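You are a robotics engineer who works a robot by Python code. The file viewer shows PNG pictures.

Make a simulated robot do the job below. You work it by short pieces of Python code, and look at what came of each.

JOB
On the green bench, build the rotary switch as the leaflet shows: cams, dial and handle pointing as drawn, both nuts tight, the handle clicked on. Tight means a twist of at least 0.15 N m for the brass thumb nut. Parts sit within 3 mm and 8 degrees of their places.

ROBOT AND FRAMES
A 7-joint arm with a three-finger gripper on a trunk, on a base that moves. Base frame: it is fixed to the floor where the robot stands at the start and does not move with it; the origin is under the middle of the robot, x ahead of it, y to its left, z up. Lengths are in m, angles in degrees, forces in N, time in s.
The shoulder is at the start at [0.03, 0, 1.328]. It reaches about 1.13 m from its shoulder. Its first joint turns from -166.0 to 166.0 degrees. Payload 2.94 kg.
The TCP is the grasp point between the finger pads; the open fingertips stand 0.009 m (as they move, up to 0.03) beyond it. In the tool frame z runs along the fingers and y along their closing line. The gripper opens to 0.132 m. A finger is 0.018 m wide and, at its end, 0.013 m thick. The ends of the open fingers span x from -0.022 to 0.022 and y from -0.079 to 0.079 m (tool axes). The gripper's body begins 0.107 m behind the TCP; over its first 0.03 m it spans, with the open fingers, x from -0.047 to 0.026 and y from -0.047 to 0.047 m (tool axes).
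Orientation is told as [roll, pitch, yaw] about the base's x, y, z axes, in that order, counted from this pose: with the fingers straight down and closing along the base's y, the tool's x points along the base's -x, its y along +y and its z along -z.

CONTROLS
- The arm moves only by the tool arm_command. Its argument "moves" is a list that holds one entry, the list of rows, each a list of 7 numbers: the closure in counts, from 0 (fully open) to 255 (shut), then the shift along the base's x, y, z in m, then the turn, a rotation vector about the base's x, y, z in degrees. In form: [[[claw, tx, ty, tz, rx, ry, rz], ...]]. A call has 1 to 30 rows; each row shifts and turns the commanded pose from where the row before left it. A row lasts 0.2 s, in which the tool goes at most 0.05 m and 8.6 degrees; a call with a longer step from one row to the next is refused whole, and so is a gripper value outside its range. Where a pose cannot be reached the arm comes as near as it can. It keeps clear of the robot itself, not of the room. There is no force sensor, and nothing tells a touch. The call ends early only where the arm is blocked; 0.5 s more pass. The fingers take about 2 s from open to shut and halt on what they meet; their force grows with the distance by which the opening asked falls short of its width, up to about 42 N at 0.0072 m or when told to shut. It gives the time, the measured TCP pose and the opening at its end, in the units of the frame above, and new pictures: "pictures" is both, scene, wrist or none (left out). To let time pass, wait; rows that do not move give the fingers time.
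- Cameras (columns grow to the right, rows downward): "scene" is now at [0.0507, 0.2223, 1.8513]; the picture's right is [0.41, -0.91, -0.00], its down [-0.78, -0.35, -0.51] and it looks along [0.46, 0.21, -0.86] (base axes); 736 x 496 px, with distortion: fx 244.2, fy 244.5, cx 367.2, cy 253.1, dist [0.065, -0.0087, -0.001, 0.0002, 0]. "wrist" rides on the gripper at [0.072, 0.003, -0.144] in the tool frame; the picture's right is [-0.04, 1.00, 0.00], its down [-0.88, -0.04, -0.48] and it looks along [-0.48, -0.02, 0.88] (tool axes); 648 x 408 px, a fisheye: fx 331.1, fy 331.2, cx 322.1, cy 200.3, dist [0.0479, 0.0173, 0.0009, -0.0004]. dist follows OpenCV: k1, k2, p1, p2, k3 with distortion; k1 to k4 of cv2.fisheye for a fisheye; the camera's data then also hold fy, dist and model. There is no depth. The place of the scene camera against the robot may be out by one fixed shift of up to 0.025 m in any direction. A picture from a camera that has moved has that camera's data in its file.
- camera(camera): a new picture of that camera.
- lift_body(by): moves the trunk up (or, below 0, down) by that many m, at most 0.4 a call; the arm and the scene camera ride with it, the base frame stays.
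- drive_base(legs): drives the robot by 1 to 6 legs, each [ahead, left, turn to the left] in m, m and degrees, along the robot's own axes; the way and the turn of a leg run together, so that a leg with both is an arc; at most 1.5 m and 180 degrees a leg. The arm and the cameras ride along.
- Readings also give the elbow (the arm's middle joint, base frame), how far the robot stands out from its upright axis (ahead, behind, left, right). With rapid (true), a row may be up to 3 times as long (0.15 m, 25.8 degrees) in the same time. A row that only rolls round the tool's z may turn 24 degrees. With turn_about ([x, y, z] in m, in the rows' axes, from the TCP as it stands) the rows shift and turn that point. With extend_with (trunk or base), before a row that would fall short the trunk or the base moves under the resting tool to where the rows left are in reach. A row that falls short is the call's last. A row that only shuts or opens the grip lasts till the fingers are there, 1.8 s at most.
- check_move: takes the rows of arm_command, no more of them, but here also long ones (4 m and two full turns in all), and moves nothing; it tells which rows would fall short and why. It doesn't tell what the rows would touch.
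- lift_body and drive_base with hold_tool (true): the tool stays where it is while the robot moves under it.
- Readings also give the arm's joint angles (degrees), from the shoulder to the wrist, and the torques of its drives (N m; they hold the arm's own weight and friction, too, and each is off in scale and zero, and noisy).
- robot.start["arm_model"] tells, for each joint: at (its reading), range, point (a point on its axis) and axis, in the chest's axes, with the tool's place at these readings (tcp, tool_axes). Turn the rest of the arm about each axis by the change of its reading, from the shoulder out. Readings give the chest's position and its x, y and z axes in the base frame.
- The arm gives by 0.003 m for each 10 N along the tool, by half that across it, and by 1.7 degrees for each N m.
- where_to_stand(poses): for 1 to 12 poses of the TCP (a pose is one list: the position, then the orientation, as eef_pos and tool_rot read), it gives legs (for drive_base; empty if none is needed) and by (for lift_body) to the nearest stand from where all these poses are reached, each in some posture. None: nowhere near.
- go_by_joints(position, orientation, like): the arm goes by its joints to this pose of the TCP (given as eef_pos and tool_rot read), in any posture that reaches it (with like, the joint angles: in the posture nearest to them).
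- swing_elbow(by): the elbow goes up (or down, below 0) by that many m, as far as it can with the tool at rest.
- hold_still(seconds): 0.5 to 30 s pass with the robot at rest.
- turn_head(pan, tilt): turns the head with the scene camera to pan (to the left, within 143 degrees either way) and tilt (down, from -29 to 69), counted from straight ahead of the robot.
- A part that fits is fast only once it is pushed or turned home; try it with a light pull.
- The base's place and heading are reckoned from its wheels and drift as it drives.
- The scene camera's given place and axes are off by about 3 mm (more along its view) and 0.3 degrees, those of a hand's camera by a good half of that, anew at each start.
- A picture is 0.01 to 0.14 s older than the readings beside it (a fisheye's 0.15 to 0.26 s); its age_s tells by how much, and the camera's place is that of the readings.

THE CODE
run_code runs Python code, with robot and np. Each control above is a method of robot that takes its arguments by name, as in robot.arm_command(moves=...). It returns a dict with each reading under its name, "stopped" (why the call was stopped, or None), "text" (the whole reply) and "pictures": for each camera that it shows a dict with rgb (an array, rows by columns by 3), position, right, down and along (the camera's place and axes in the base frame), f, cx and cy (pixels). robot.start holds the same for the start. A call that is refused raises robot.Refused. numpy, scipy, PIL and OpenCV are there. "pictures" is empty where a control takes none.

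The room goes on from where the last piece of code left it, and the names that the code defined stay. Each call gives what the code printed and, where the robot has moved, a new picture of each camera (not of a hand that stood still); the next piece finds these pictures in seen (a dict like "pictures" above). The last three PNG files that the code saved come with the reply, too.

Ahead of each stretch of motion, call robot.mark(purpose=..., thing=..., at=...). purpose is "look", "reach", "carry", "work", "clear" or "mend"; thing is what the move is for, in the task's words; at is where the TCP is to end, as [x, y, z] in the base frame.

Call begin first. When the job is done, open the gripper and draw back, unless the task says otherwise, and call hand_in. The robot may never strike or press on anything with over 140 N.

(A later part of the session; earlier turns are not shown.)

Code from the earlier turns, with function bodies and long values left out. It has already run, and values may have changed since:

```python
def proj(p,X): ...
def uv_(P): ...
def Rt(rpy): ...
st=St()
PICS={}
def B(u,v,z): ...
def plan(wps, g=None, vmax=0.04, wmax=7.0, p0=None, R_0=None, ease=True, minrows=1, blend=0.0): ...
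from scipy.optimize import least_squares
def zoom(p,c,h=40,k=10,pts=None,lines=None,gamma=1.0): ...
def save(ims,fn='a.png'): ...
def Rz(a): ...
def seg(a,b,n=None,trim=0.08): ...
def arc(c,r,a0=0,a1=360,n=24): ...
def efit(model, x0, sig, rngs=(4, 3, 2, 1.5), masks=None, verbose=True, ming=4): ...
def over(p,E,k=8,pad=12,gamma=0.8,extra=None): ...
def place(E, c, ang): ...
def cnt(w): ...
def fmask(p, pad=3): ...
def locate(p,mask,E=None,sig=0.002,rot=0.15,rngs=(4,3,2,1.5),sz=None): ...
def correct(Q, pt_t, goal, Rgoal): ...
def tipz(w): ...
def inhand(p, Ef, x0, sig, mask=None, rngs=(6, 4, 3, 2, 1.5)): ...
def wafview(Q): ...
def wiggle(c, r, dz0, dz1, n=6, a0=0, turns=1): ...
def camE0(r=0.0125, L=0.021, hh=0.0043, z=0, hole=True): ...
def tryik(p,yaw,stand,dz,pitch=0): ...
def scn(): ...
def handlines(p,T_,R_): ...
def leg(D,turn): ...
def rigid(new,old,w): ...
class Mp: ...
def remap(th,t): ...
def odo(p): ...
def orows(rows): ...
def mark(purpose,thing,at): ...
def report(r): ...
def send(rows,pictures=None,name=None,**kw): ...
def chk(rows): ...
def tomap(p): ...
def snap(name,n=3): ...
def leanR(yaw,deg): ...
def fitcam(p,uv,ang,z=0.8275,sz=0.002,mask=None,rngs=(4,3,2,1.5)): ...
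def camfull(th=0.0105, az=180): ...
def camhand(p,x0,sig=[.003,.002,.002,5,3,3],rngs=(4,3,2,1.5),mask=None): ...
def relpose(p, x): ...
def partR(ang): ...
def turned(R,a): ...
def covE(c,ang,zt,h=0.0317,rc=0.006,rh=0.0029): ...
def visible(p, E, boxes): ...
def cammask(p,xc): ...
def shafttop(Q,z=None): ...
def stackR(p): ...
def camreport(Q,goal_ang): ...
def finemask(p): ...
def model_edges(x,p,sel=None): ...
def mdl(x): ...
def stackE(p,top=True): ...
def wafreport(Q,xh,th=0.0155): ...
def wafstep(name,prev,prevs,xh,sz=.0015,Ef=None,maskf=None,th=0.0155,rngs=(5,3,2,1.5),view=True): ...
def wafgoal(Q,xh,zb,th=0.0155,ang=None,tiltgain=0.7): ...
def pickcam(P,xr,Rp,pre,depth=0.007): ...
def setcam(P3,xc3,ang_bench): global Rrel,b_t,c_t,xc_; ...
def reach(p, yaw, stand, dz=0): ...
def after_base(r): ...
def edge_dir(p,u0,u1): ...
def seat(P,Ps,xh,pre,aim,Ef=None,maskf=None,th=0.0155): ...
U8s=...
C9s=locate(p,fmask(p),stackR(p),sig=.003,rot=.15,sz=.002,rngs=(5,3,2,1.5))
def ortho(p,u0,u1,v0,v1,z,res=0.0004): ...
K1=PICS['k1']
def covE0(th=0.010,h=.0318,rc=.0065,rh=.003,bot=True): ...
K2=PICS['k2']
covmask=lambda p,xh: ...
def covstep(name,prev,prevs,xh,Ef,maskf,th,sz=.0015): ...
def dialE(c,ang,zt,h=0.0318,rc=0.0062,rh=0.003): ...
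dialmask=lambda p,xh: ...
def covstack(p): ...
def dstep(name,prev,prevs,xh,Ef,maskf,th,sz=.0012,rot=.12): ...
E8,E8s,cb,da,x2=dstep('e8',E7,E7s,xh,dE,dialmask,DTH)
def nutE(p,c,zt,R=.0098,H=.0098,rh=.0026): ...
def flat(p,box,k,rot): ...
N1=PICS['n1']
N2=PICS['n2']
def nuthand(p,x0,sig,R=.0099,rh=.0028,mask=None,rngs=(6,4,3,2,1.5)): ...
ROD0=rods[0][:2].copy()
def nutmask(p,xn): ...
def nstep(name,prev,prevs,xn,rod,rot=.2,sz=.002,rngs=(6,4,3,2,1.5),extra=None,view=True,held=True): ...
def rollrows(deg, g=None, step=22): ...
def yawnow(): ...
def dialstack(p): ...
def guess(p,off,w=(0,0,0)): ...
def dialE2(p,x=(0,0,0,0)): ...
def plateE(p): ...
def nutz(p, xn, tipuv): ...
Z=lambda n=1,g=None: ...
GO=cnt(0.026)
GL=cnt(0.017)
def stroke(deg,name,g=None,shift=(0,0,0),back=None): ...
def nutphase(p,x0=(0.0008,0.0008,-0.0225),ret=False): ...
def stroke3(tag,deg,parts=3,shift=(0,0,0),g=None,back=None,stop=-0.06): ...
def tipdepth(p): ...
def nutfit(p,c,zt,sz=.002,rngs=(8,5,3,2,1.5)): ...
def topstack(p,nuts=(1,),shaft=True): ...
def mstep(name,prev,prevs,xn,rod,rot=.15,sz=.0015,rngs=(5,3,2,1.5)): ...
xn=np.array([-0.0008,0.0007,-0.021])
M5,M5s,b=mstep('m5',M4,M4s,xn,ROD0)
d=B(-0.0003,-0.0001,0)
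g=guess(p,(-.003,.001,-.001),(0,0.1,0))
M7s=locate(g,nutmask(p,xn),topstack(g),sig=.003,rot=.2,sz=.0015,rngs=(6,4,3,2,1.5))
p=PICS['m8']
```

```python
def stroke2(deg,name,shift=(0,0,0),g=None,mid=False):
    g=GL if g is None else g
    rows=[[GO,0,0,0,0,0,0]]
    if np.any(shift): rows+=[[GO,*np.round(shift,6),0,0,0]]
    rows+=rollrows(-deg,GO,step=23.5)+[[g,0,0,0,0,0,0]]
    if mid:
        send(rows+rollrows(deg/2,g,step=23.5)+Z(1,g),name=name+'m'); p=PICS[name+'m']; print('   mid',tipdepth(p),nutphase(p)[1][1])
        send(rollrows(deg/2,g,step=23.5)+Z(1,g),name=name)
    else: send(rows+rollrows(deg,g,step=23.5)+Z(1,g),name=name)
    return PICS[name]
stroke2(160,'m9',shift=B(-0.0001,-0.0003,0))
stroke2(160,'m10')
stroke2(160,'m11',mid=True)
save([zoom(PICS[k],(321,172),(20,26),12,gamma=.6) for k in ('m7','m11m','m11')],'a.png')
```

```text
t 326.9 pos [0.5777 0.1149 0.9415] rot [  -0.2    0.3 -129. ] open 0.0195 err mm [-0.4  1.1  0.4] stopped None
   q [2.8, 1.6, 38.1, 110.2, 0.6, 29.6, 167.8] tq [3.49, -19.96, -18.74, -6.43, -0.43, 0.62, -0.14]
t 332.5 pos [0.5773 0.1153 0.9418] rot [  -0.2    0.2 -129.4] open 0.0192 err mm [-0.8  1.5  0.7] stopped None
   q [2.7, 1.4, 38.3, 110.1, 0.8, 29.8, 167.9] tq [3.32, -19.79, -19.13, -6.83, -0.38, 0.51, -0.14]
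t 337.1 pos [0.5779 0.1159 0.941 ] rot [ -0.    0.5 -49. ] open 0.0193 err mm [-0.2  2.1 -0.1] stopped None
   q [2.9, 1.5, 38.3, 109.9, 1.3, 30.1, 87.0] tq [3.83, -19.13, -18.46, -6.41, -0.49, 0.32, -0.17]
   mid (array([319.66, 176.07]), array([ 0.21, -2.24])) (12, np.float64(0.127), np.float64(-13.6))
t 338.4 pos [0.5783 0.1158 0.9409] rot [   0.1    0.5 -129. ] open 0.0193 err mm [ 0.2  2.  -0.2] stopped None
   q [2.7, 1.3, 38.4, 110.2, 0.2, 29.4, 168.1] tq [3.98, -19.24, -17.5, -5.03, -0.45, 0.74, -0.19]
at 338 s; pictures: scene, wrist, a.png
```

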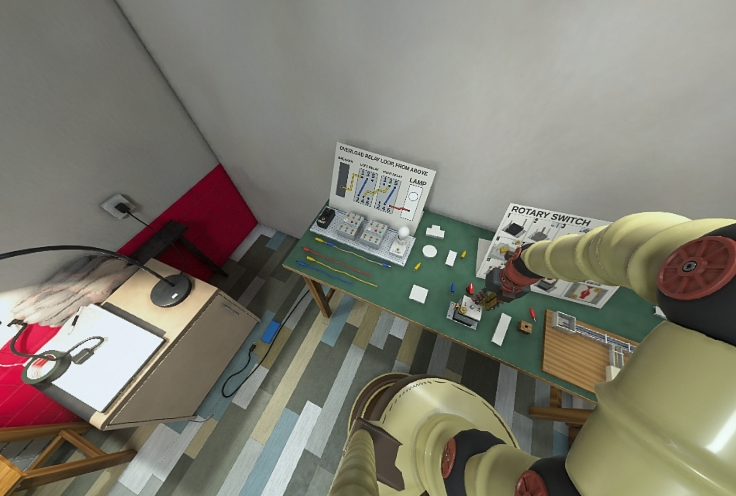

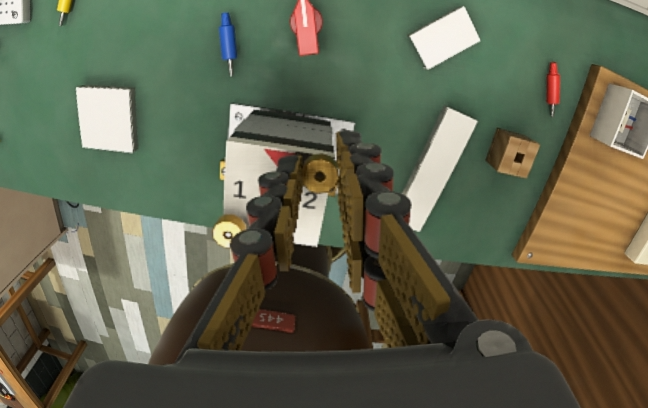

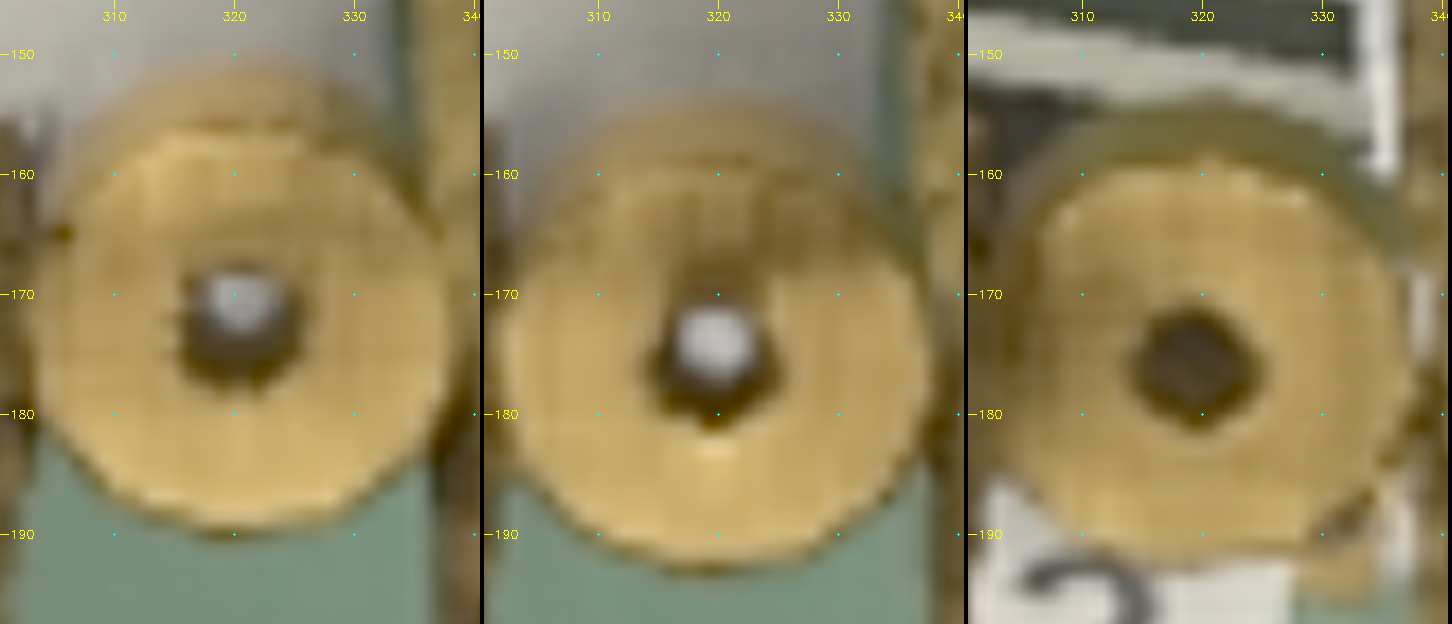

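```python
stroke2(160,'m12',shift=B(-0.0006,0.0002,-0.0004))
stroke2(160,'m13')
stroke2(160,'m14',shift=B(0,0,-0.0005))
stroke2(160,'m15',mid=True)
save([zoom(PICS[k],(321,172),(20,26),12,gamma=.6) for k in ('m11m','m15m','m15')],'a.png')
```

```text
t 343.9 pos [0.5782 0.1155 0.942 ] rot [  -0.3    0.1 -129.1] open 0.0189 err mm [0.4 1.1 1.3] stopped None
   q [2.8, 1.6, 38.3, 109.9, 0.8, 30.0, 167.7] tq [3.63, -20.0, -18.73, -7.14, -0.3, -0.15, -0.15]
t 349.1 pos [0.5782 0.1159 0.9398] rot [  -0.2    0.3 -129.2] open 0.0194 err mm [ 0.4  1.5 -0.9] stopped None
   q [2.8, 1.4, 38.4, 110.2, 0.8, 29.4, 167.8] tq [1.81, -20.35, -18.53, -5.53, -0.07, 0.79, -0.14]
t 354.7 pos [0.5771 0.1159 0.9404] rot [  -0.2    0.  -129. ] open 0.0194 err mm [-0.7  1.5  0.2] stopped None
   q [2.6, 1.7, 38.4, 109.8, 0.6, 30.0, 167.9] tq [3.61, -18.79, -18.62, -6.79, -0.4, 0.24, -0.11]
t 359.4 pos [0.578  0.1148 0.9408] rot [ -0.1   0.2 -49.2] open 0.0196 err mm [0.2 0.4 0.6] stopped None
   q [2.7, 1.5, 38.6, 109.7, 0.5, 30.1, 88.1] tq [1.63, -20.5, -18.32, -5.77, 0.0, 0.64, -0.24]
   mid (array([320.01, 175.59]), array([ 0.02, -1.62])) (12, np.float64(0.103), np.float64(-7.1))
t 360.7 pos [0.5781 0.1151 0.9406] rot [  -0.3   -0.1 -129. ] open 0.0196 err mm [0.3 0.7 0.4] stopped None
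   q [2.8, 1.7, 38.5, 109.7, 0.7, 30.0, 167.8] tq [2.33, -20.46, -20.24, -8.46, -0.19, -0.14, -0.26]
at 361 s; pictures: scene, wrist, a.png
```

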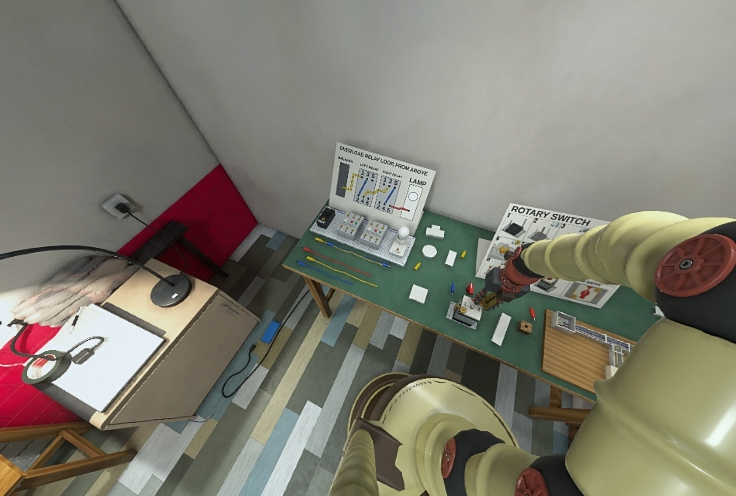

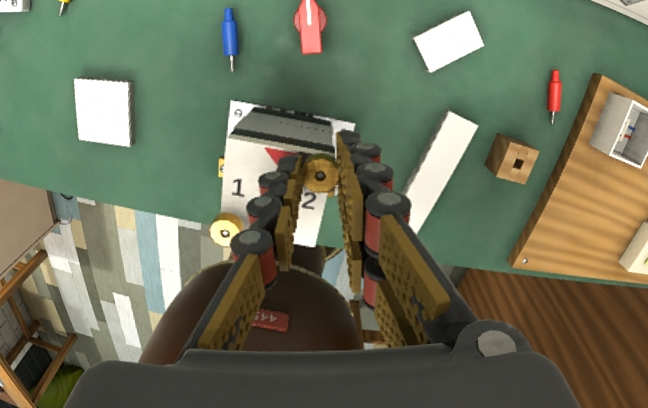

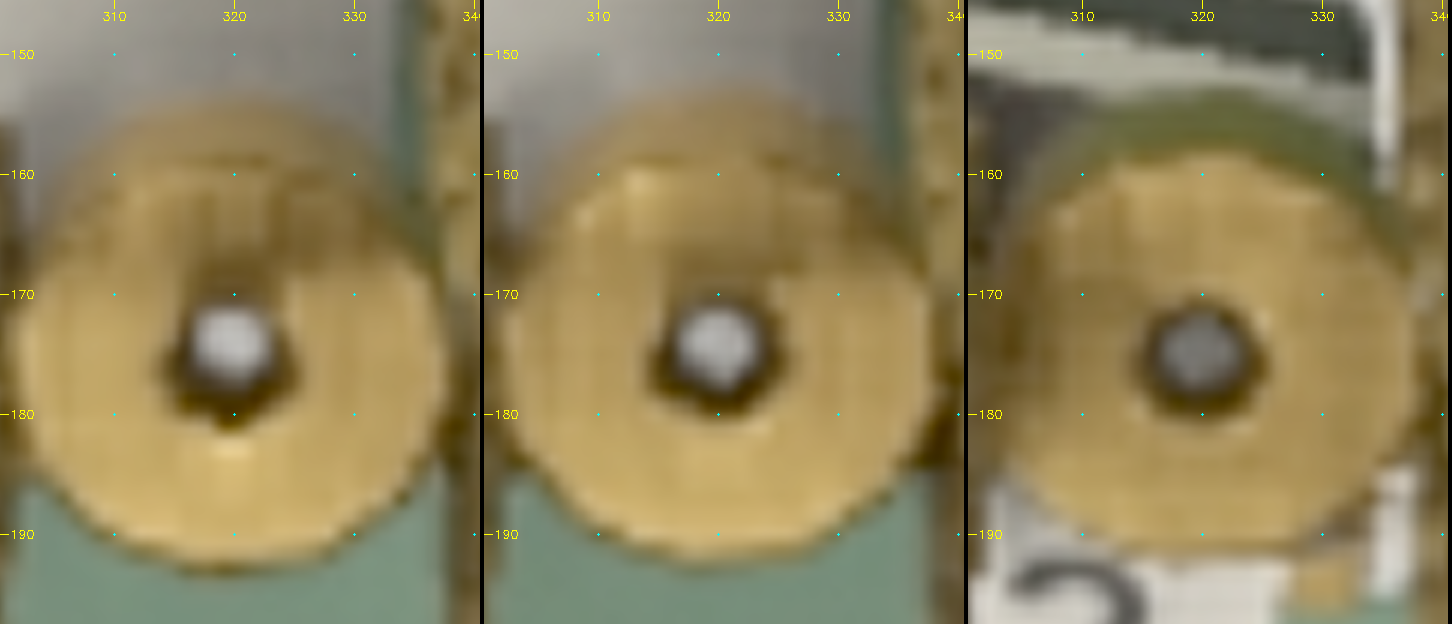

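```python
print('m15',tipdepth(PICS['m15']),nutphase(PICS['m15'])[1][1])
for i,sh in zip(range(16,20),[B(-0.0001,0,-0.0005),(0,0,0),B(0,0,-0.0005),(0,0,0)]):
    p=stroke2(160,'m%d'%i,shift=sh); print('   ',tipdepth(p),nutphase(p)[1][1])
    if p['tq'][6]>-0.03: break
save([zoom(PICS['m%d'%k],(321,172),(20,26),9,gamma=.6) for k in range(16,i+1)],'a.png')
```

```text
m15 (array([319.47, 175.77]), array([ 0.24, -0.96])) (12, np.float64(0.118), np.float64(-9.8))
t 366.3 pos [0.5766 0.1157 0.9411] rot [  -0.3    0.1 -129.4] open 0.0196 err mm [-1.2  1.2  1.4] stopped None
   q [2.7, 1.6, 38.6, 109.7, 0.7, 29.9, 167.9] tq [3.58, -20.99, -19.29, -6.88, -0.43, 0.23, -0.24]
    (array([320.34, 175.83]), array([-0.01, -1.16])) (12, np.float64(0.106), np.float64(-13.0))
t 371.5 pos [0.5766 0.1153 0.9395] rot [   0.     0.4 -129. ] open 0.0196 err mm [-1.2  0.8 -0.2] stopped None
   q [2.7, 1.3, 38.7, 110.0, 0.4, 29.3, 168.2] tq [2.77, -19.98, -17.99, -4.92, -0.13, 1.14, -0.23]
    (array([319.06, 176.58]), array([ 1.02, -1.  ])) (12, np.float64(0.076), np.float64(0.8))
t 376.9 pos [0.5774 0.1161 0.9393] rot [  -0.3    0.2 -129.1] open 0.019 err mm [-0.4  1.7  0.1] stopped None
   q [2.7, 1.5, 38.7, 109.8, 0.8, 29.6, 167.7] tq [3.59, -19.84, -19.54, -7.17, -0.25, 0.45, -0.13]
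    (array([320.62, 175.56]), array([ 0.55, -0.32])) (12, np.float64(0.132), np.float64(-3.7))
t 382.5 pos [0.5775 0.1157 0.9397] rot [  -0.2    0.4 -129.2] open 0.0198 err mm [-0.3  1.3  0.5] stopped None
   q [2.7, 1.4, 38.7, 110.0, 0.6, 29.4, 168.1] tq [1.71, -19.06, -17.52, -4.9, -0.13, 0.78, -0.21]
    (array([319.91, 174.89]), array([ 0.27, -0.43])) (12, np.float64(0.156), np.float64(13.2))
at 383 s; pictures: scene, wrist, a.png
```

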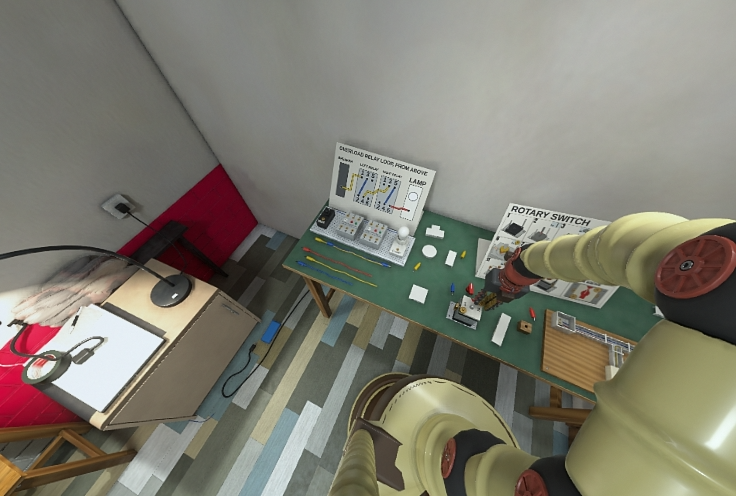

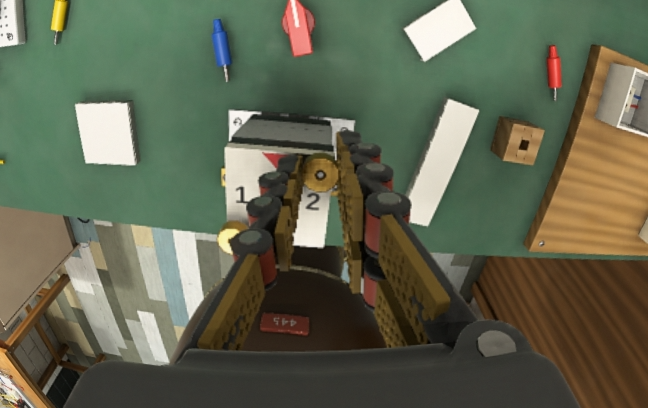

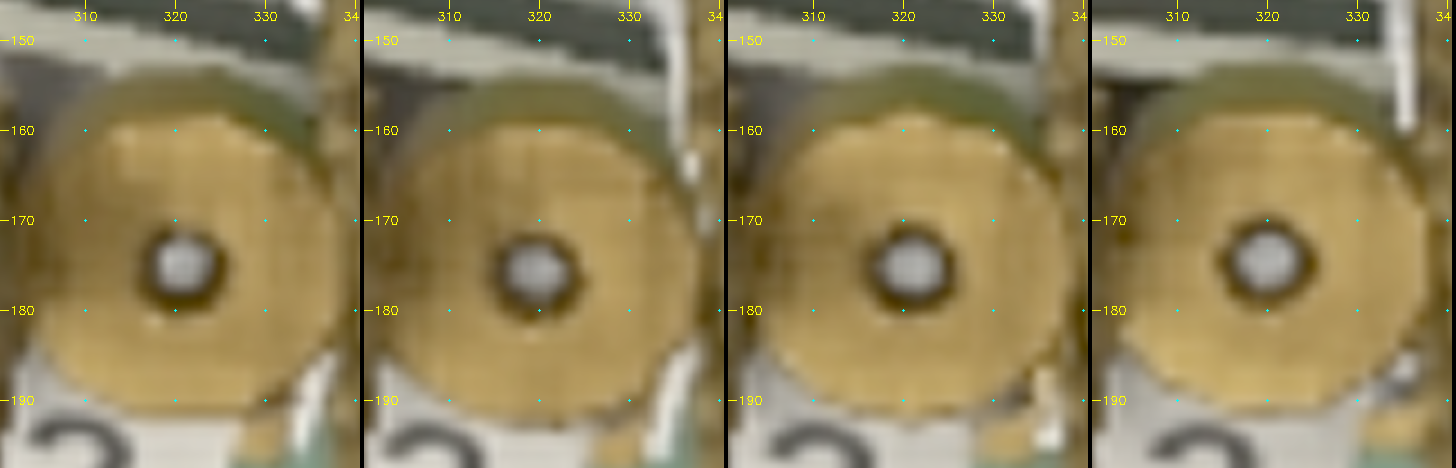

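```python
def tighten(tag,shift=(0,0,0),back=160):
    rows=[[GO,0,0,0,0,0,0]]
    if np.any(shift): rows+=[[GO,*np.round(shift,6),0,0,0]]
    send(rows+rollrows(-back,GO,step=23.5)+[[255,0,0,0,0,0,0]],name=tag+'s')
    left=back; i=0; T=0
    while left>4:
        stp=min(left,32 if T<0.08 else max(8,(0.31-T)/0.009))
        send(rollrows(stp/2,255,step=24)+rollrows(stp/2,255,step=24),name=tag+str(i)); p=PICS[tag+str(i)]; left-=stp; i+=1
        T=p['tq'][6]+0.18; print('   step',round(stp,1),'T',round(T,2),tipdepth(p),nutphase(p)[1][1])
        if T>=0.27: break
    return T,left
T,left=tighten('m20',shift=B(-0.0002,0.0002,-0.0003))
```

```text
t 386.5 pos [0.5771 0.1135 0.938 ] rot [-0.3  0.4 30.9] open 0.0194 err mm [-0.8 -1.2 -0.9] stopped None
   q [2.3, 2.0, 38.7, 109.3, -0.7, 30.2, 9.3] tq [0.18, -20.81, -19.11, -7.12, 0.53, 0.0, -0.2]
t 387.3 pos [0.5787 0.1137 0.939 ] rot [-0.2  0.4 -0.3] open 0.0194 err mm [ 0.8 -1.   0.1] stopped None
   q [2.6, 1.8, 38.8, 109.5, 0.2, 30.1, 39.7] tq [0.69, -20.41, -19.04, -6.83, 0.72, 0.25, 0.04]
   step 32 T 0.22 (array([320.93, 175.7 ]), array([-0.08,  0.2 ])) (12, np.float64(0.188), np.float64(-12.7))
t 388.1 pos [0.5784 0.1142 0.9391] rot [ -0.1   0.4 -10.7] open 0.0194 err mm [ 0.5 -0.5  0.2] stopped None
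   q [2.6, 1.8, 38.8, 109.5, 0.4, 30.0, 49.7] tq [2.13, -20.93, -19.54, -7.36, 0.38, 0.02, 0.08]
   step 10.0 T 0.26 (array([320.23, 176.3 ]), array([0.26, 0.18])) (12, np.float64(0.041), np.float64(11.6))
t 388.8 pos [0.5773 0.1148 0.9391] rot [ -0.2   0.3 -18.6] open 0.0194 err mm [-0.5  0.1  0.2] stopped None
   q [2.6, 1.9, 38.7, 109.4, 0.4, 30.2, 57.6] tq [2.8, -20.33, -20.25, -8.36, 0.32, -0.08, 0.15]
   step 8 T 0.33 (array([319.41, 176.68]), array([0.34, 0.05])) (12, np.float64(0.098), np.float64(4.3))
at 389 s; pictures: scene, wrist
```

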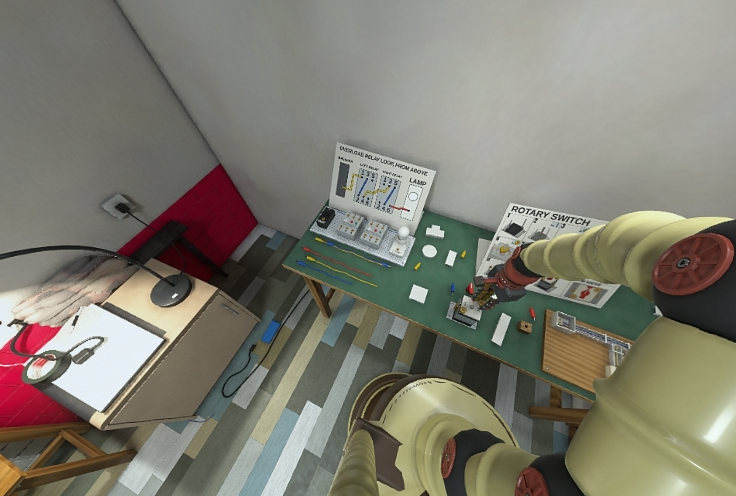

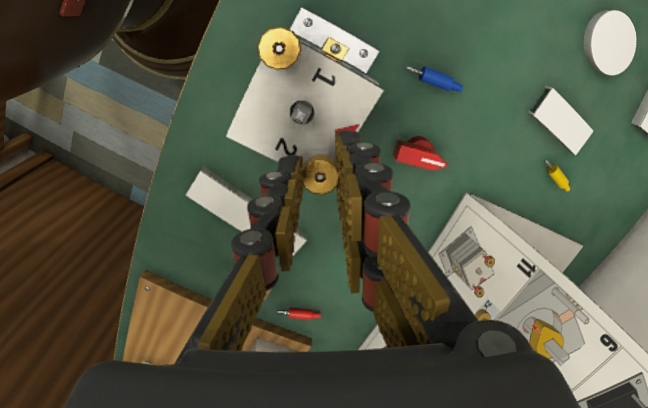

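```python
mark('clear','second thumb nut',st.p+[0,0,0.035])
send([[cnt(0.027),0,0,0,0,0,0]])
send(plan([(st.p+[0,0,0.035],)],vmax=0.018)+Z(2),name='m21')
p=PICS['m21']; g=guess(p,(-.003,.001,-.001),(0,0.1,0)); M21s=locate(g,fmask(p,2),topstack(g,(0,1)),sig=.003,rot=.2,sz=.0015,rngs=(6,4,3,2,1.5))
HC=B(0.272,0.586,0.835)
V={'n1':N1,'n2':N2,'k1':K1,'k2':K2,'u8':U8s,'m21':M21s,'c9':C9s,'e8':E8s}
ims=[zoom(q,proj(q,[HC])[0],(48,40),4) for q in V.values()]
save(ims[:4],'a.png'); save(ims[4:],'b.png')
save([over(M21s,topstack(M21s,(0,1)),6)],'c.png')
```

```text
t 389.5 pos [0.5781 0.1152 0.9397] rot [ -0.3   0.4 -19. ] open 0.0272 err mm [0.3 0.5 0.8] stopped None
   q [2.7, 1.9, 38.6, 109.3, 0.3, 30.3, 58.2] tq [1.44, -20.11, -18.85, -6.73, 0.01, 0.19, -0.14]
t 390.8 pos [0.5759 0.1149 0.9733] rot [ -0.3   0.4 -19. ] open 0.0272 err mm [-1.9  0.2 -0.6] stopped None
   q [2.5, -1.0, 36.4, 110.3, 0.2, 34.6, 58.4] tq [1.97, -18.65, -18.85, -8.07, 0.12, 0.24, -0.17]
fit [ 0.0006  0.0007  0.0016 -0.2113 -0.0966 -0.3188] sd [0.0002 0.0002 0.0003 0.1398 0.1494 0.1012] n 122 med px 0.24
tcp [0.5733 0.1167 0.9737] cmd [0.5778 0.1148 0.9739] true-cmd mm [-4.5  1.9 -0.2] rpy [ -0.51   0.31 -19.4 ]
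at 391 s; pictures: scene, wrist, a.png, b.png, c.png
```

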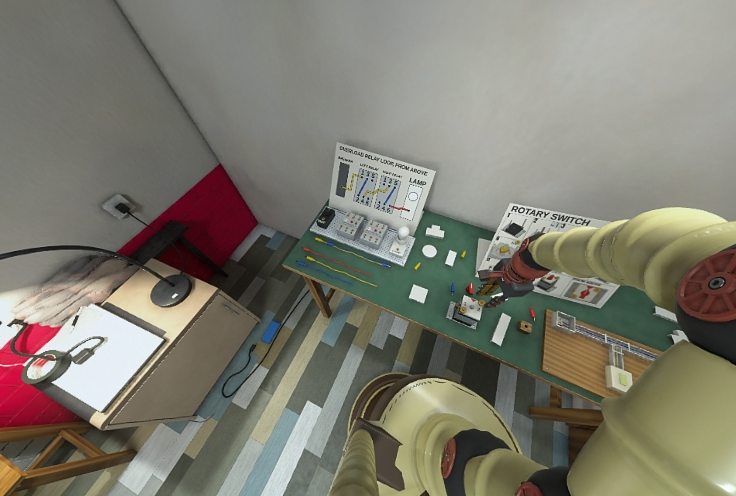

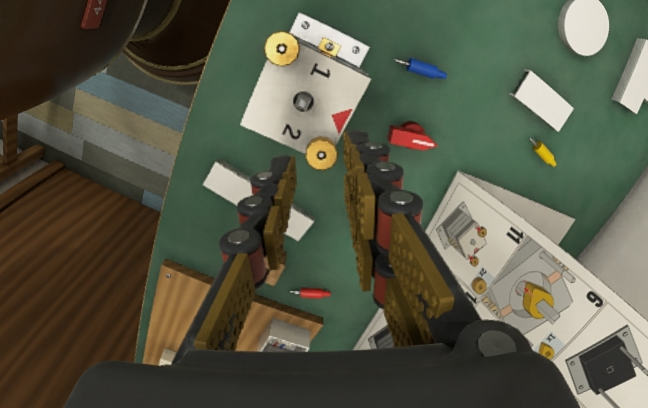

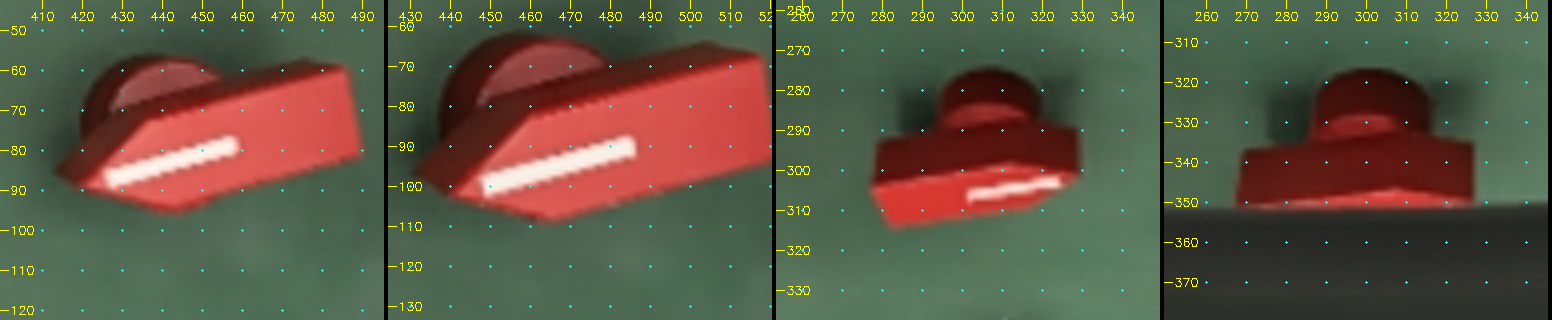

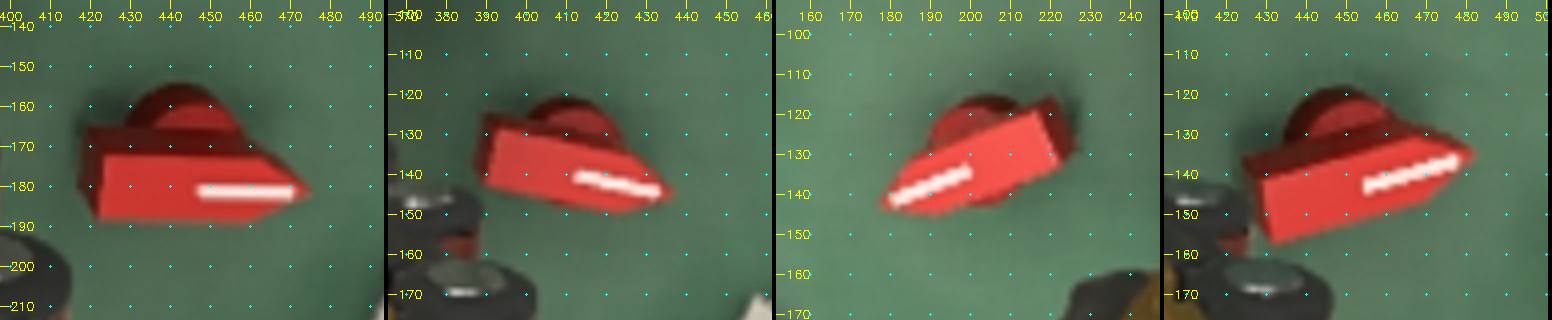

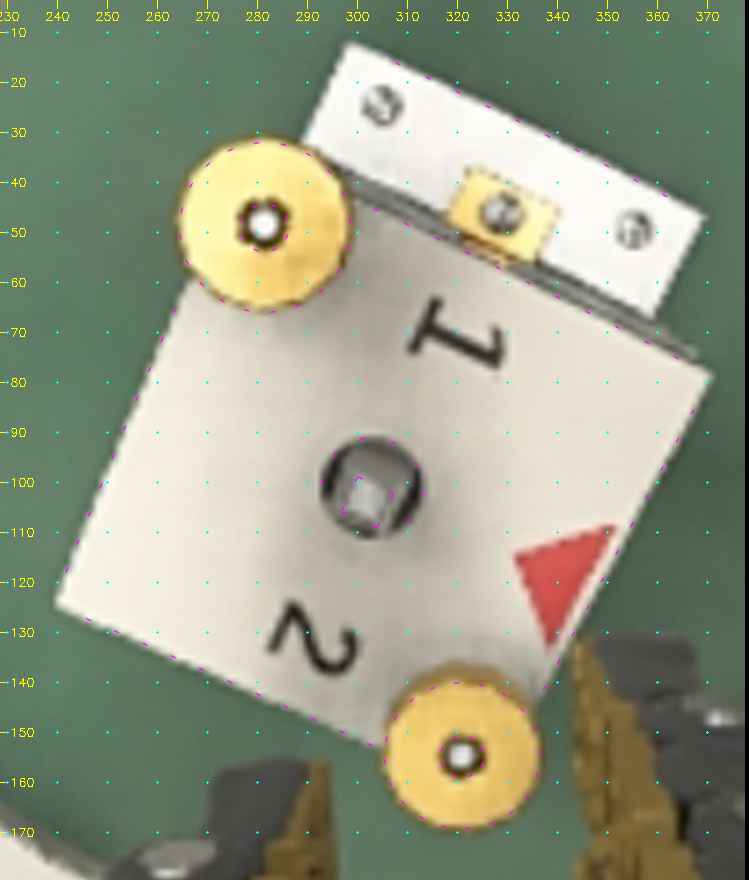

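```python
def g0(p): return guess(p,(-.002,.001,0),(0,0,0))
N1g,N2g,K1g,K2g=[g0(p) for p in (N1,N2,K1,K2)]
obs={'tip':[(U8s,(475,181.5)),(C9s,(177,143)),(M21s,(437.5,144.5)),(E8s,(483,135)),(N1g,(420,88))],
     'backL':[(U8s,(423.5,172)),(M21s,(393,128.5)),(E8s,(428.5,139)),(N1g,(490,81)),(C9s,(222,132.5))],
     'backR':[(U8s,(422,188)),(M21s,(390,142.5)),(E8s,(432,154.5)),(N1g,(485.7,59)),(C9s,(216.5,119))]}
def tri2(o):
    f=lambda X:np.concatenate([proj(p,[X])[0]-uv for p,uv in o]); r=least_squares(f,HC); return r.x,r.fun.round(1)
Pt={}
for k,o in obs.items(): Pt[k],res=tri2(o); print(k,Pt[k],uv_(Pt[k]),res)
bk=(Pt['backL']+Pt['backR'])/2; d=Pt['tip']-bk; print(np.linalg.norm(d),np.degrees(np.arctan2(d[1],d[0])),np.linalg.norm(Pt['backL']-Pt['backR']))
```

```text
tip [0.6296 0.2059 0.8442] [0.2672 0.6061] [-0.8 -0.5 -0.1 -0.6  0.   2.2 -0.7  0.1 -0.3  1.7]
backL [0.6006 0.1726 0.8429] [0.2726 0.5623] [-0.4 -0.8  0.3  0.5 -0.1  2.4 -1.   1.7  0.8 -0.4]
backR [0.612  0.1659 0.8427] [0.2853 0.5663] [-0.9 -1.  -0.1  0.8 -0.2  2.3 -0.8  2.2 -0.3 -0.8]
0.04349572073125011 57.56419797492295 0.01324886272140943
at 391 s; pictures: none, as the robot has not moved
```

```python
def handleE(cam,c,ang,zt,D,hub=True):
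    # D: half width, back, shoulder, tip, bar height, hub radius, total height ; cam: camera place (for what is visible)
    w,Lb,Ls,Lt,hb,Rh,H=D; R=Rz(ang-90); cl=(np.array(cam)-np.r_[c[:2],zt])@R
    V=np.array([[-w,-Lb],[w,-Lb],[w,Ls],[0,Lt],[-w,Ls]]); E=[]
    for i in range(5):
        a,b=V[i],V[(i+1)%5]; n=max(4,int(np.linalg.norm(b-a)/0.0025)); E.append(seg([*a,0],[*b,0],n))
        nrm=np.array([b[1]-a[1],a[0]-b[0]]); nrm/=np.linalg.norm(nrm)
        if (cl[:2]-a)@nrm>0.3*cl[2]: E.append(seg([*a,-hb],[*b,-hb],n))
    if hub and np.hypot(*cl[:2])>0.25*cl[2]:
        az=np.degrees(np.arctan2(cl[1],cl[0])); E.append(arc([0,0,-H],Rh,az-50,az+50,10)); E.append(arc([0,0,-hb],Rh,az-30,az+30,6))
    return np.concatenate(E)@R.T+np.r_[c[:2],zt]
views=[U8s,E8s,C9s,N1g,N2g,K1g,M21s]
D0=[.007,.0215,.011,.0235,.014,.0115,.025]
cam0=[v['position'].copy() for v in views]
xa=np.r_[0.6176,0.1872,57.5,0.8435,D0]
nv=len(views)
def model(x): return [(v,handleE(c0,x[:2]+x[11+2*i:13+2*i],x[2],x[3],[D0[0] if False else x[4],*x[5:11]])) for i,(v,c0) in enumerate(zip(views,cam0))]
import functools
def handleE_fixed(cam,c,ang,zt,D,ref):
    # same samples as with the reference values, so the count stays fixed while fitting
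    w,Lb,Ls,Lt,hb,Rh,H=D; R=Rz(ang-90); cl=(np.array(cam)-np.r_[ref[:2],ref[3]])@Rz(ref[2]-90)
    V=np.array([[-w,-Lb],[w,-Lb],[w,Ls],[0,Lt],[-w,Ls]]); V0=np.array([[-.007,-.0215],[.007,-.0215],[.007,.011],[0,.0235],[-.007,.011]]); E=[]
    for i,n in enumerate((5,12,5,5,12)):
        a,b=V[i],V[(i+1)%5]; a0,b0=V0[i],V0[(i+1)%5]; E.append(seg([*a,0],[*b,0],n))
        nrm=np.array([b0[1]-a0[1],a0[0]-b0[0]]); nrm/=np.linalg.norm(nrm)
        if (cl[:2]-a0)@nrm>0.2*cl[2]: E.append(seg([*a,-hb],[*b,-hb],n))
    if abs(cl[0])>0.2*cl[2]:
        az=0 if cl[0]>0 else 180; E.append(arc([0,0,-H],Rh,az-45,az+45,10))
        if abs(cl[0])<0.8*cl[2]: E.append(arc([0,0,-hb],Rh,az-30,az+30,6))
    return np.concatenate(E)@R.T+np.r_[c[:2],zt]
def model(x): return [(v,handleE_fixed(c0,x[:2]+x[11+2*i:13+2*i],x[2],x[3],x[4:11],xa)) for i,(v,c0) in enumerate(zip(views,cam0))]
x=efit(model,np.r_[xa,np.zeros(2*nv)],np.r_[.003,.003,3,.002,.001,.002,.002,.002,.002,.002,.002,np.full(2*nv,.0012)],rngs=(4,3,2,1.5)); xH=x[:11]; print(xH.round(4))
ims=[over(v,E,7,pad=6) for v,E in model(x)]
save(ims[:3]+ims[6:],'a.png'); save(ims[3:6],'b.png')
```

```text
fit [ 0.619   0.1896 57.9896  0.8426  0.0068  0.024   0.0077  0.0205  0.0145  0.0119  0.0264  0.0014  0.0001  0.0008 -0.0004 -0.0007  0.0008 -0.0002 -0.0012
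 -0.0005 -0.0009 -0.0001  0.0022 -0.0004 -0.0002] sd [0.0005 0.0005 0.1312 0.0007 0.     0.0002 0.0002 0.0003 0.0002 0.0001 0.0003 0.0005 0.0005 0.0005 0.0005 0.0005 0.0006 0.0006 0.0005 0.0006 0.0005 0.0006
 0.0007 0.0005 0.0005] n 461 med px 0.18
[ 0.619   0.1896 57.9896  0.8426  0.0068  0.024   0.0077  0.0205  0.0145  0.0119  0.0264]
at 391 s; pictures: a.png, b.png
```

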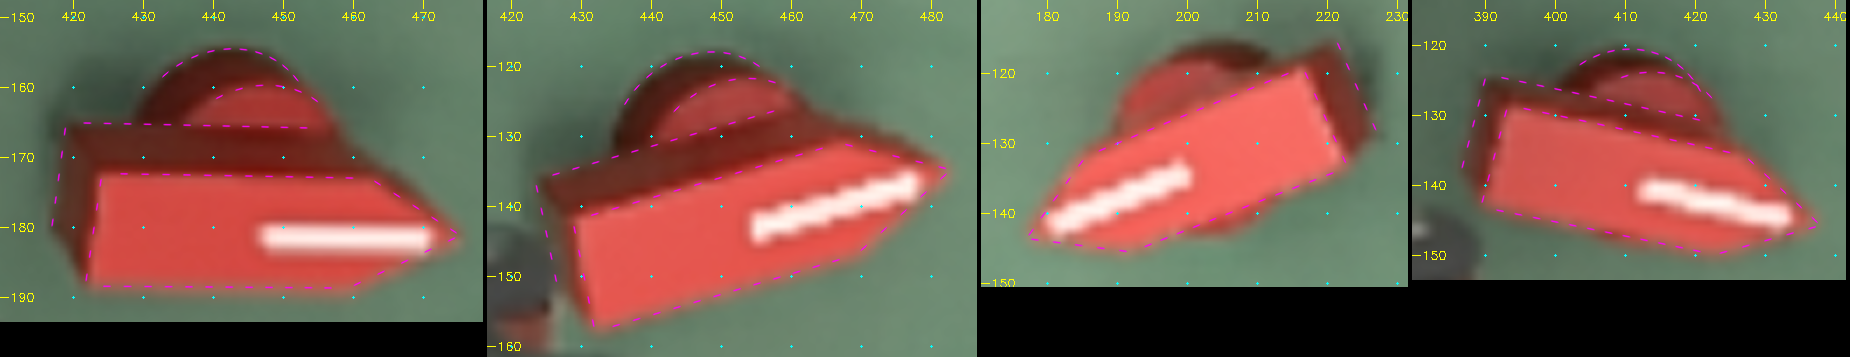

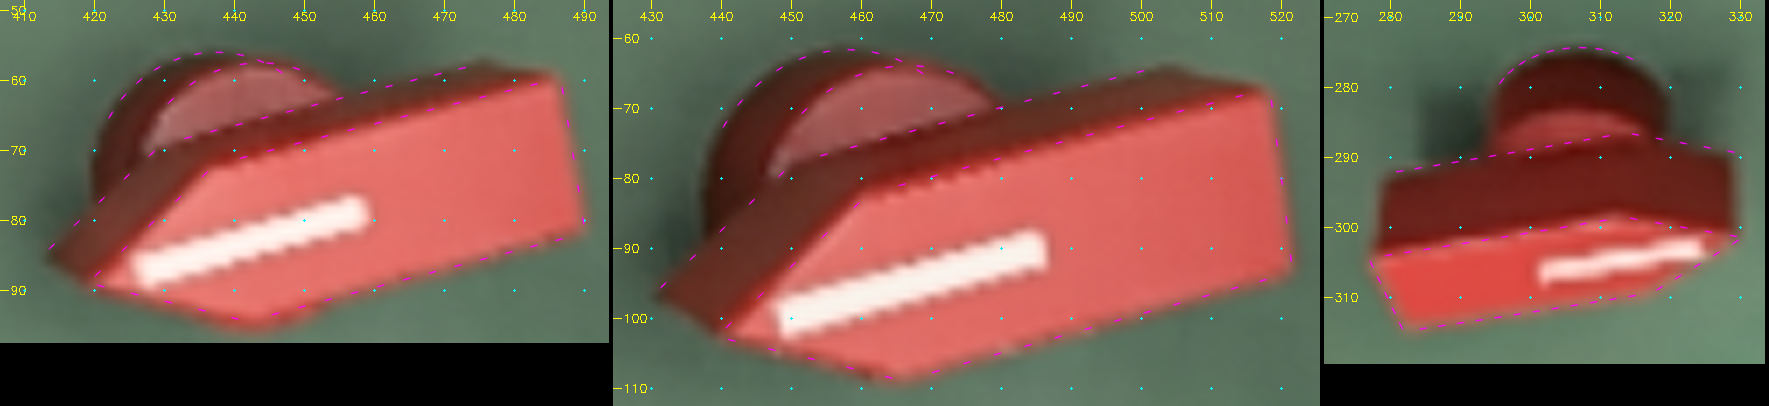

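```python
HD=xH[4:11].copy(); HA=xH[2]; Rp=Rt([0,0,HA]); fw=np.r_[np.cos(np.radians(HA)),np.sin(np.radians(HA)),0]
goal=np.r_[xH[:2],0.897]-fw*0.003+np.array([0.003,-0.0015,0])
rows=plan([(np.r_[goal[:2]*0.8+st.p[:2]*0.2,0.968],Rt([0,0,25]),cnt(0.032)),(goal+[0,0,0.025],Rp),(goal,)],blend=1.0,vmax=0.03,wmax=8)
print(len(rows)); assert chk(rows)
mark('reach','handle',np.r_[xH[:2],0.861])
send(rows+Z(1,cnt(0.032)),name='h1')
H1=PICS['h1']
save([zoom(H1,(320,160),(45,55),9,gamma=.7)],'a.png')
```

```text
12
every row is in reach
t 393.7 pos [0.6198 0.1854 0.8981] rot [ 0.   0.1 57.9] open 0.0325 err mm [-0.6 -0.1  1.1] stopped None
   q [-0.6, 14.1, 37.8, 97.2, 0.0, 30.8, -15.4] tq [2.23, -25.77, -20.23, -6.93, 0.19, 0.09, -0.2]
at 394 s; pictures: scene, wrist, a.png
```

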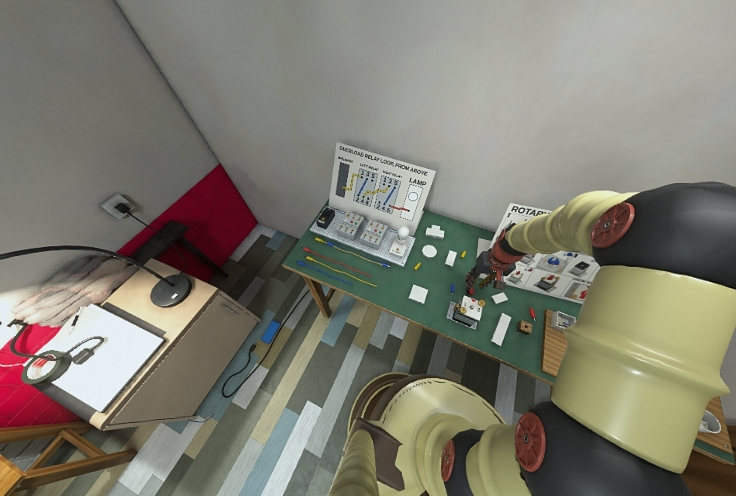

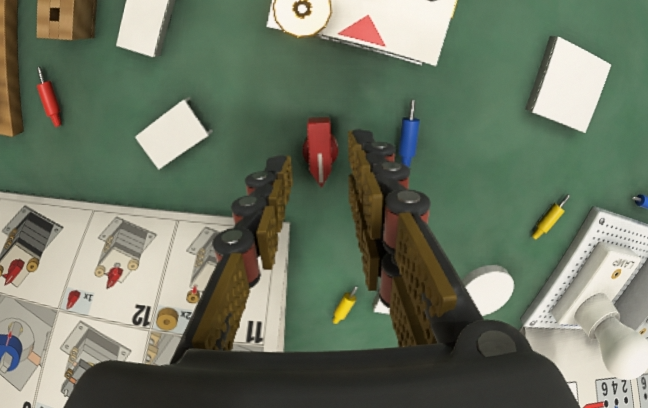

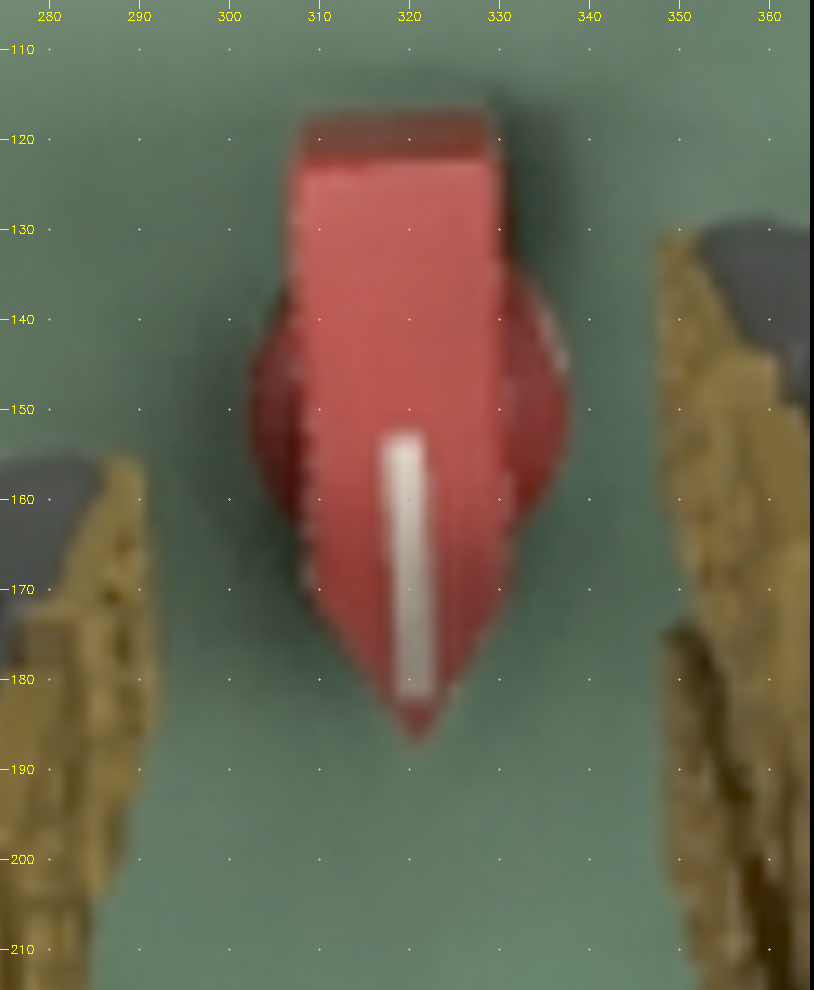

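```python
def hE0(D,bot=True):
    # edges seen from the bar's back end; origin: hub axis at the top face, y toward the pointer
    w,Lb,Ls,Lt,hb,Rh,H=D; V=np.array([[-w,-Lb],[w,-Lb],[w,Ls],[0,Lt],[-w,Ls]]); E=[]
    E+=[seg([-w,-Lb,0],[w,-Lb,0],6),seg([-w,-Lb,-hb],[w,-Lb,-hb],6),seg([w,Ls,0],[0,Lt,0],7),seg([0,Lt,0],[-w,Ls,0],7)]
    for s in (-1,1): E+=[seg([s*w,-Lb,0],[s*w,-0.016,0],5),seg([s*w,-0.016,0],[s*w,Ls,0],8)]
    E+=[arc([0,0,-hb],Rh,5,45,6),arc([0,0,-hb],Rh,135,175,6),arc([0,0,-H],Rh,-45,-5,6),arc([0,0,-H],Rh,185,225,6)]
    return np.concatenate(E)
H1g=g0(H1); nv=len(views)
def model(x): return [(v,handleE_fixed(c0,x[:2]+x[11+2*i:13+2*i],x[2],x[3],x[4:11],xa)) for i,(v,c0) in enumerate(zip(views,cam0))]+[(H1g,place(hE0(x[4:11]),[x[0]+x[-3],x[1]+x[-2],x[3]+x[-1]],x[2]))]
x=efit(model,np.r_[xH,np.zeros(2*nv+3)],np.r_[.003,.003,3,.002,.001,.002,.002,.002,.002,.002,.002,np.full(2*nv+3,.0012)],rngs=(4,3,2,1.5)); xH2=x[:11]; print(xH2.round(4),x[-3:])
HD=xH2[4:11].copy()
xx=efit(lambda x:[(H1,place(hE0(HD),[x[0],x[1],x[3]],x[2]))],xH2[:4]+[.002,-.001,0,0],[.003,.003,3,.002],rngs=(4,3,2,1.5),masks=[fmask(H1,1)])
save([over(H1,place(hE0(HD),[xx[0],xx[1],xx[3]],xx[2]),11,pad=8,gamma=.7)],'a.png')
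```

```text
fit [ 0.6192  0.1897 57.9193  0.8425  0.0068  0.024   0.0077  0.0205  0.0145  0.0119  0.0264  0.0012 -0.      0.0006 -0.0005 -0.0009  0.0007 -0.0004 -0.0014
 -0.0007 -0.001  -0.0003  0.002  -0.0005 -0.0003  0.001   0.0006  0.002 ] sd [0.0004 0.0004 0.1197 0.0007 0.     0.0001 0.0002 0.0002 0.0002 0.0001 0.0003 0.0005 0.0004 0.0005 0.0004 0.0004 0.0005 0.0006 0.0004 0.0006 0.0005 0.0005
 0.0007 0.0004 0.0004 0.0004 0.0005 0.0007] n 534 med px 0.17
[ 0.6192  0.1897 57.9193  0.8425  0.0068  0.024   0.0077  0.0205  0.0145  0.0119  0.0264] [0.001  0.0006 0.002 ]
fit [ 0.6221  0.1892 57.5693  0.845 ] sd [0.0001 0.0002 0.2745 0.0007] n 73 med px 0.2
at 394 s; pictures: a.png
```

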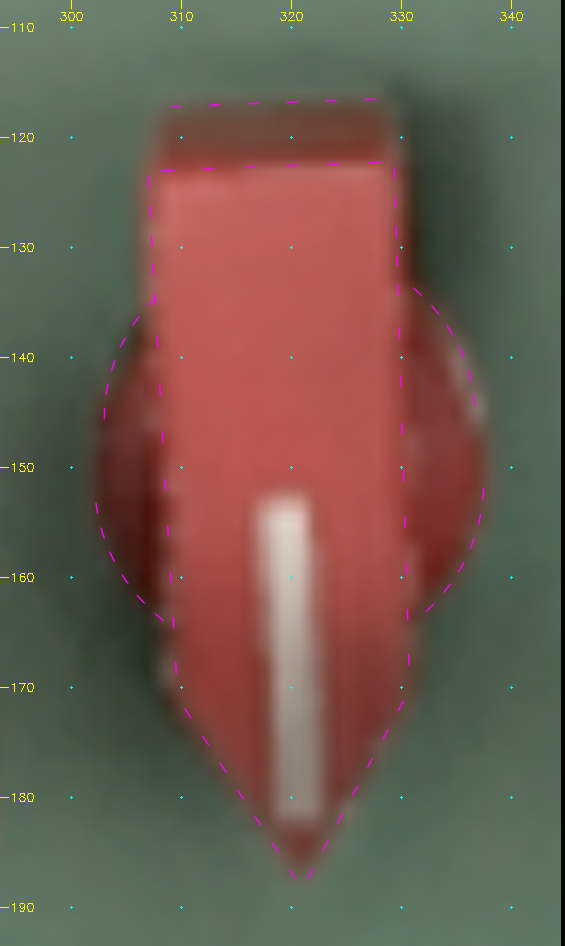

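```python
print(tipz(.014),tipz(.032))
Rp=Rt([0,0,xx[2]+0.2])
p_,R_=correct(H1,np.array([-0.0025,0,tipz(.014)]),np.r_[xx[:2],0.8446-0.0122],Rp)
send(plan([(p_+[0,0,0.012],R_),(p_,)],vmax=0.01)+Z(),name='h2')
H2=PICS['h2']
xh,q,E=inhand(H2,hE0(HD),[0.0025,0,-.017,0,0,0],[.003,.003,.002,2,.3,.3],mask=fmask(H2,1))
save([over(q,E,9,pad=22,gamma=.7)],'a.png')
```

```text
0.028461525809715227 0.029831012025537396
t 395.2 pos [0.621  0.1856 0.8599] rot [ 0.   0.1 57.8] open 0.0325 err mm [ 0.1 -0.6 -0. ] stopped None
   q [-0.6, 17.6, 39.5, 95.6, 0.1, 27.2, -15.4] tq [2.12, -26.9, -20.13, -6.08, 0.18, 0.12, -0.22]
fit [ 0.0022  0.0003 -0.0182 -0.3413 -0.2125 -0.0319] sd [0.0002 0.0001 0.0006 0.2278 0.2428 0.2571] n 64 med px 0.21
at 395 s; pictures: scene, wrist, a.png
```

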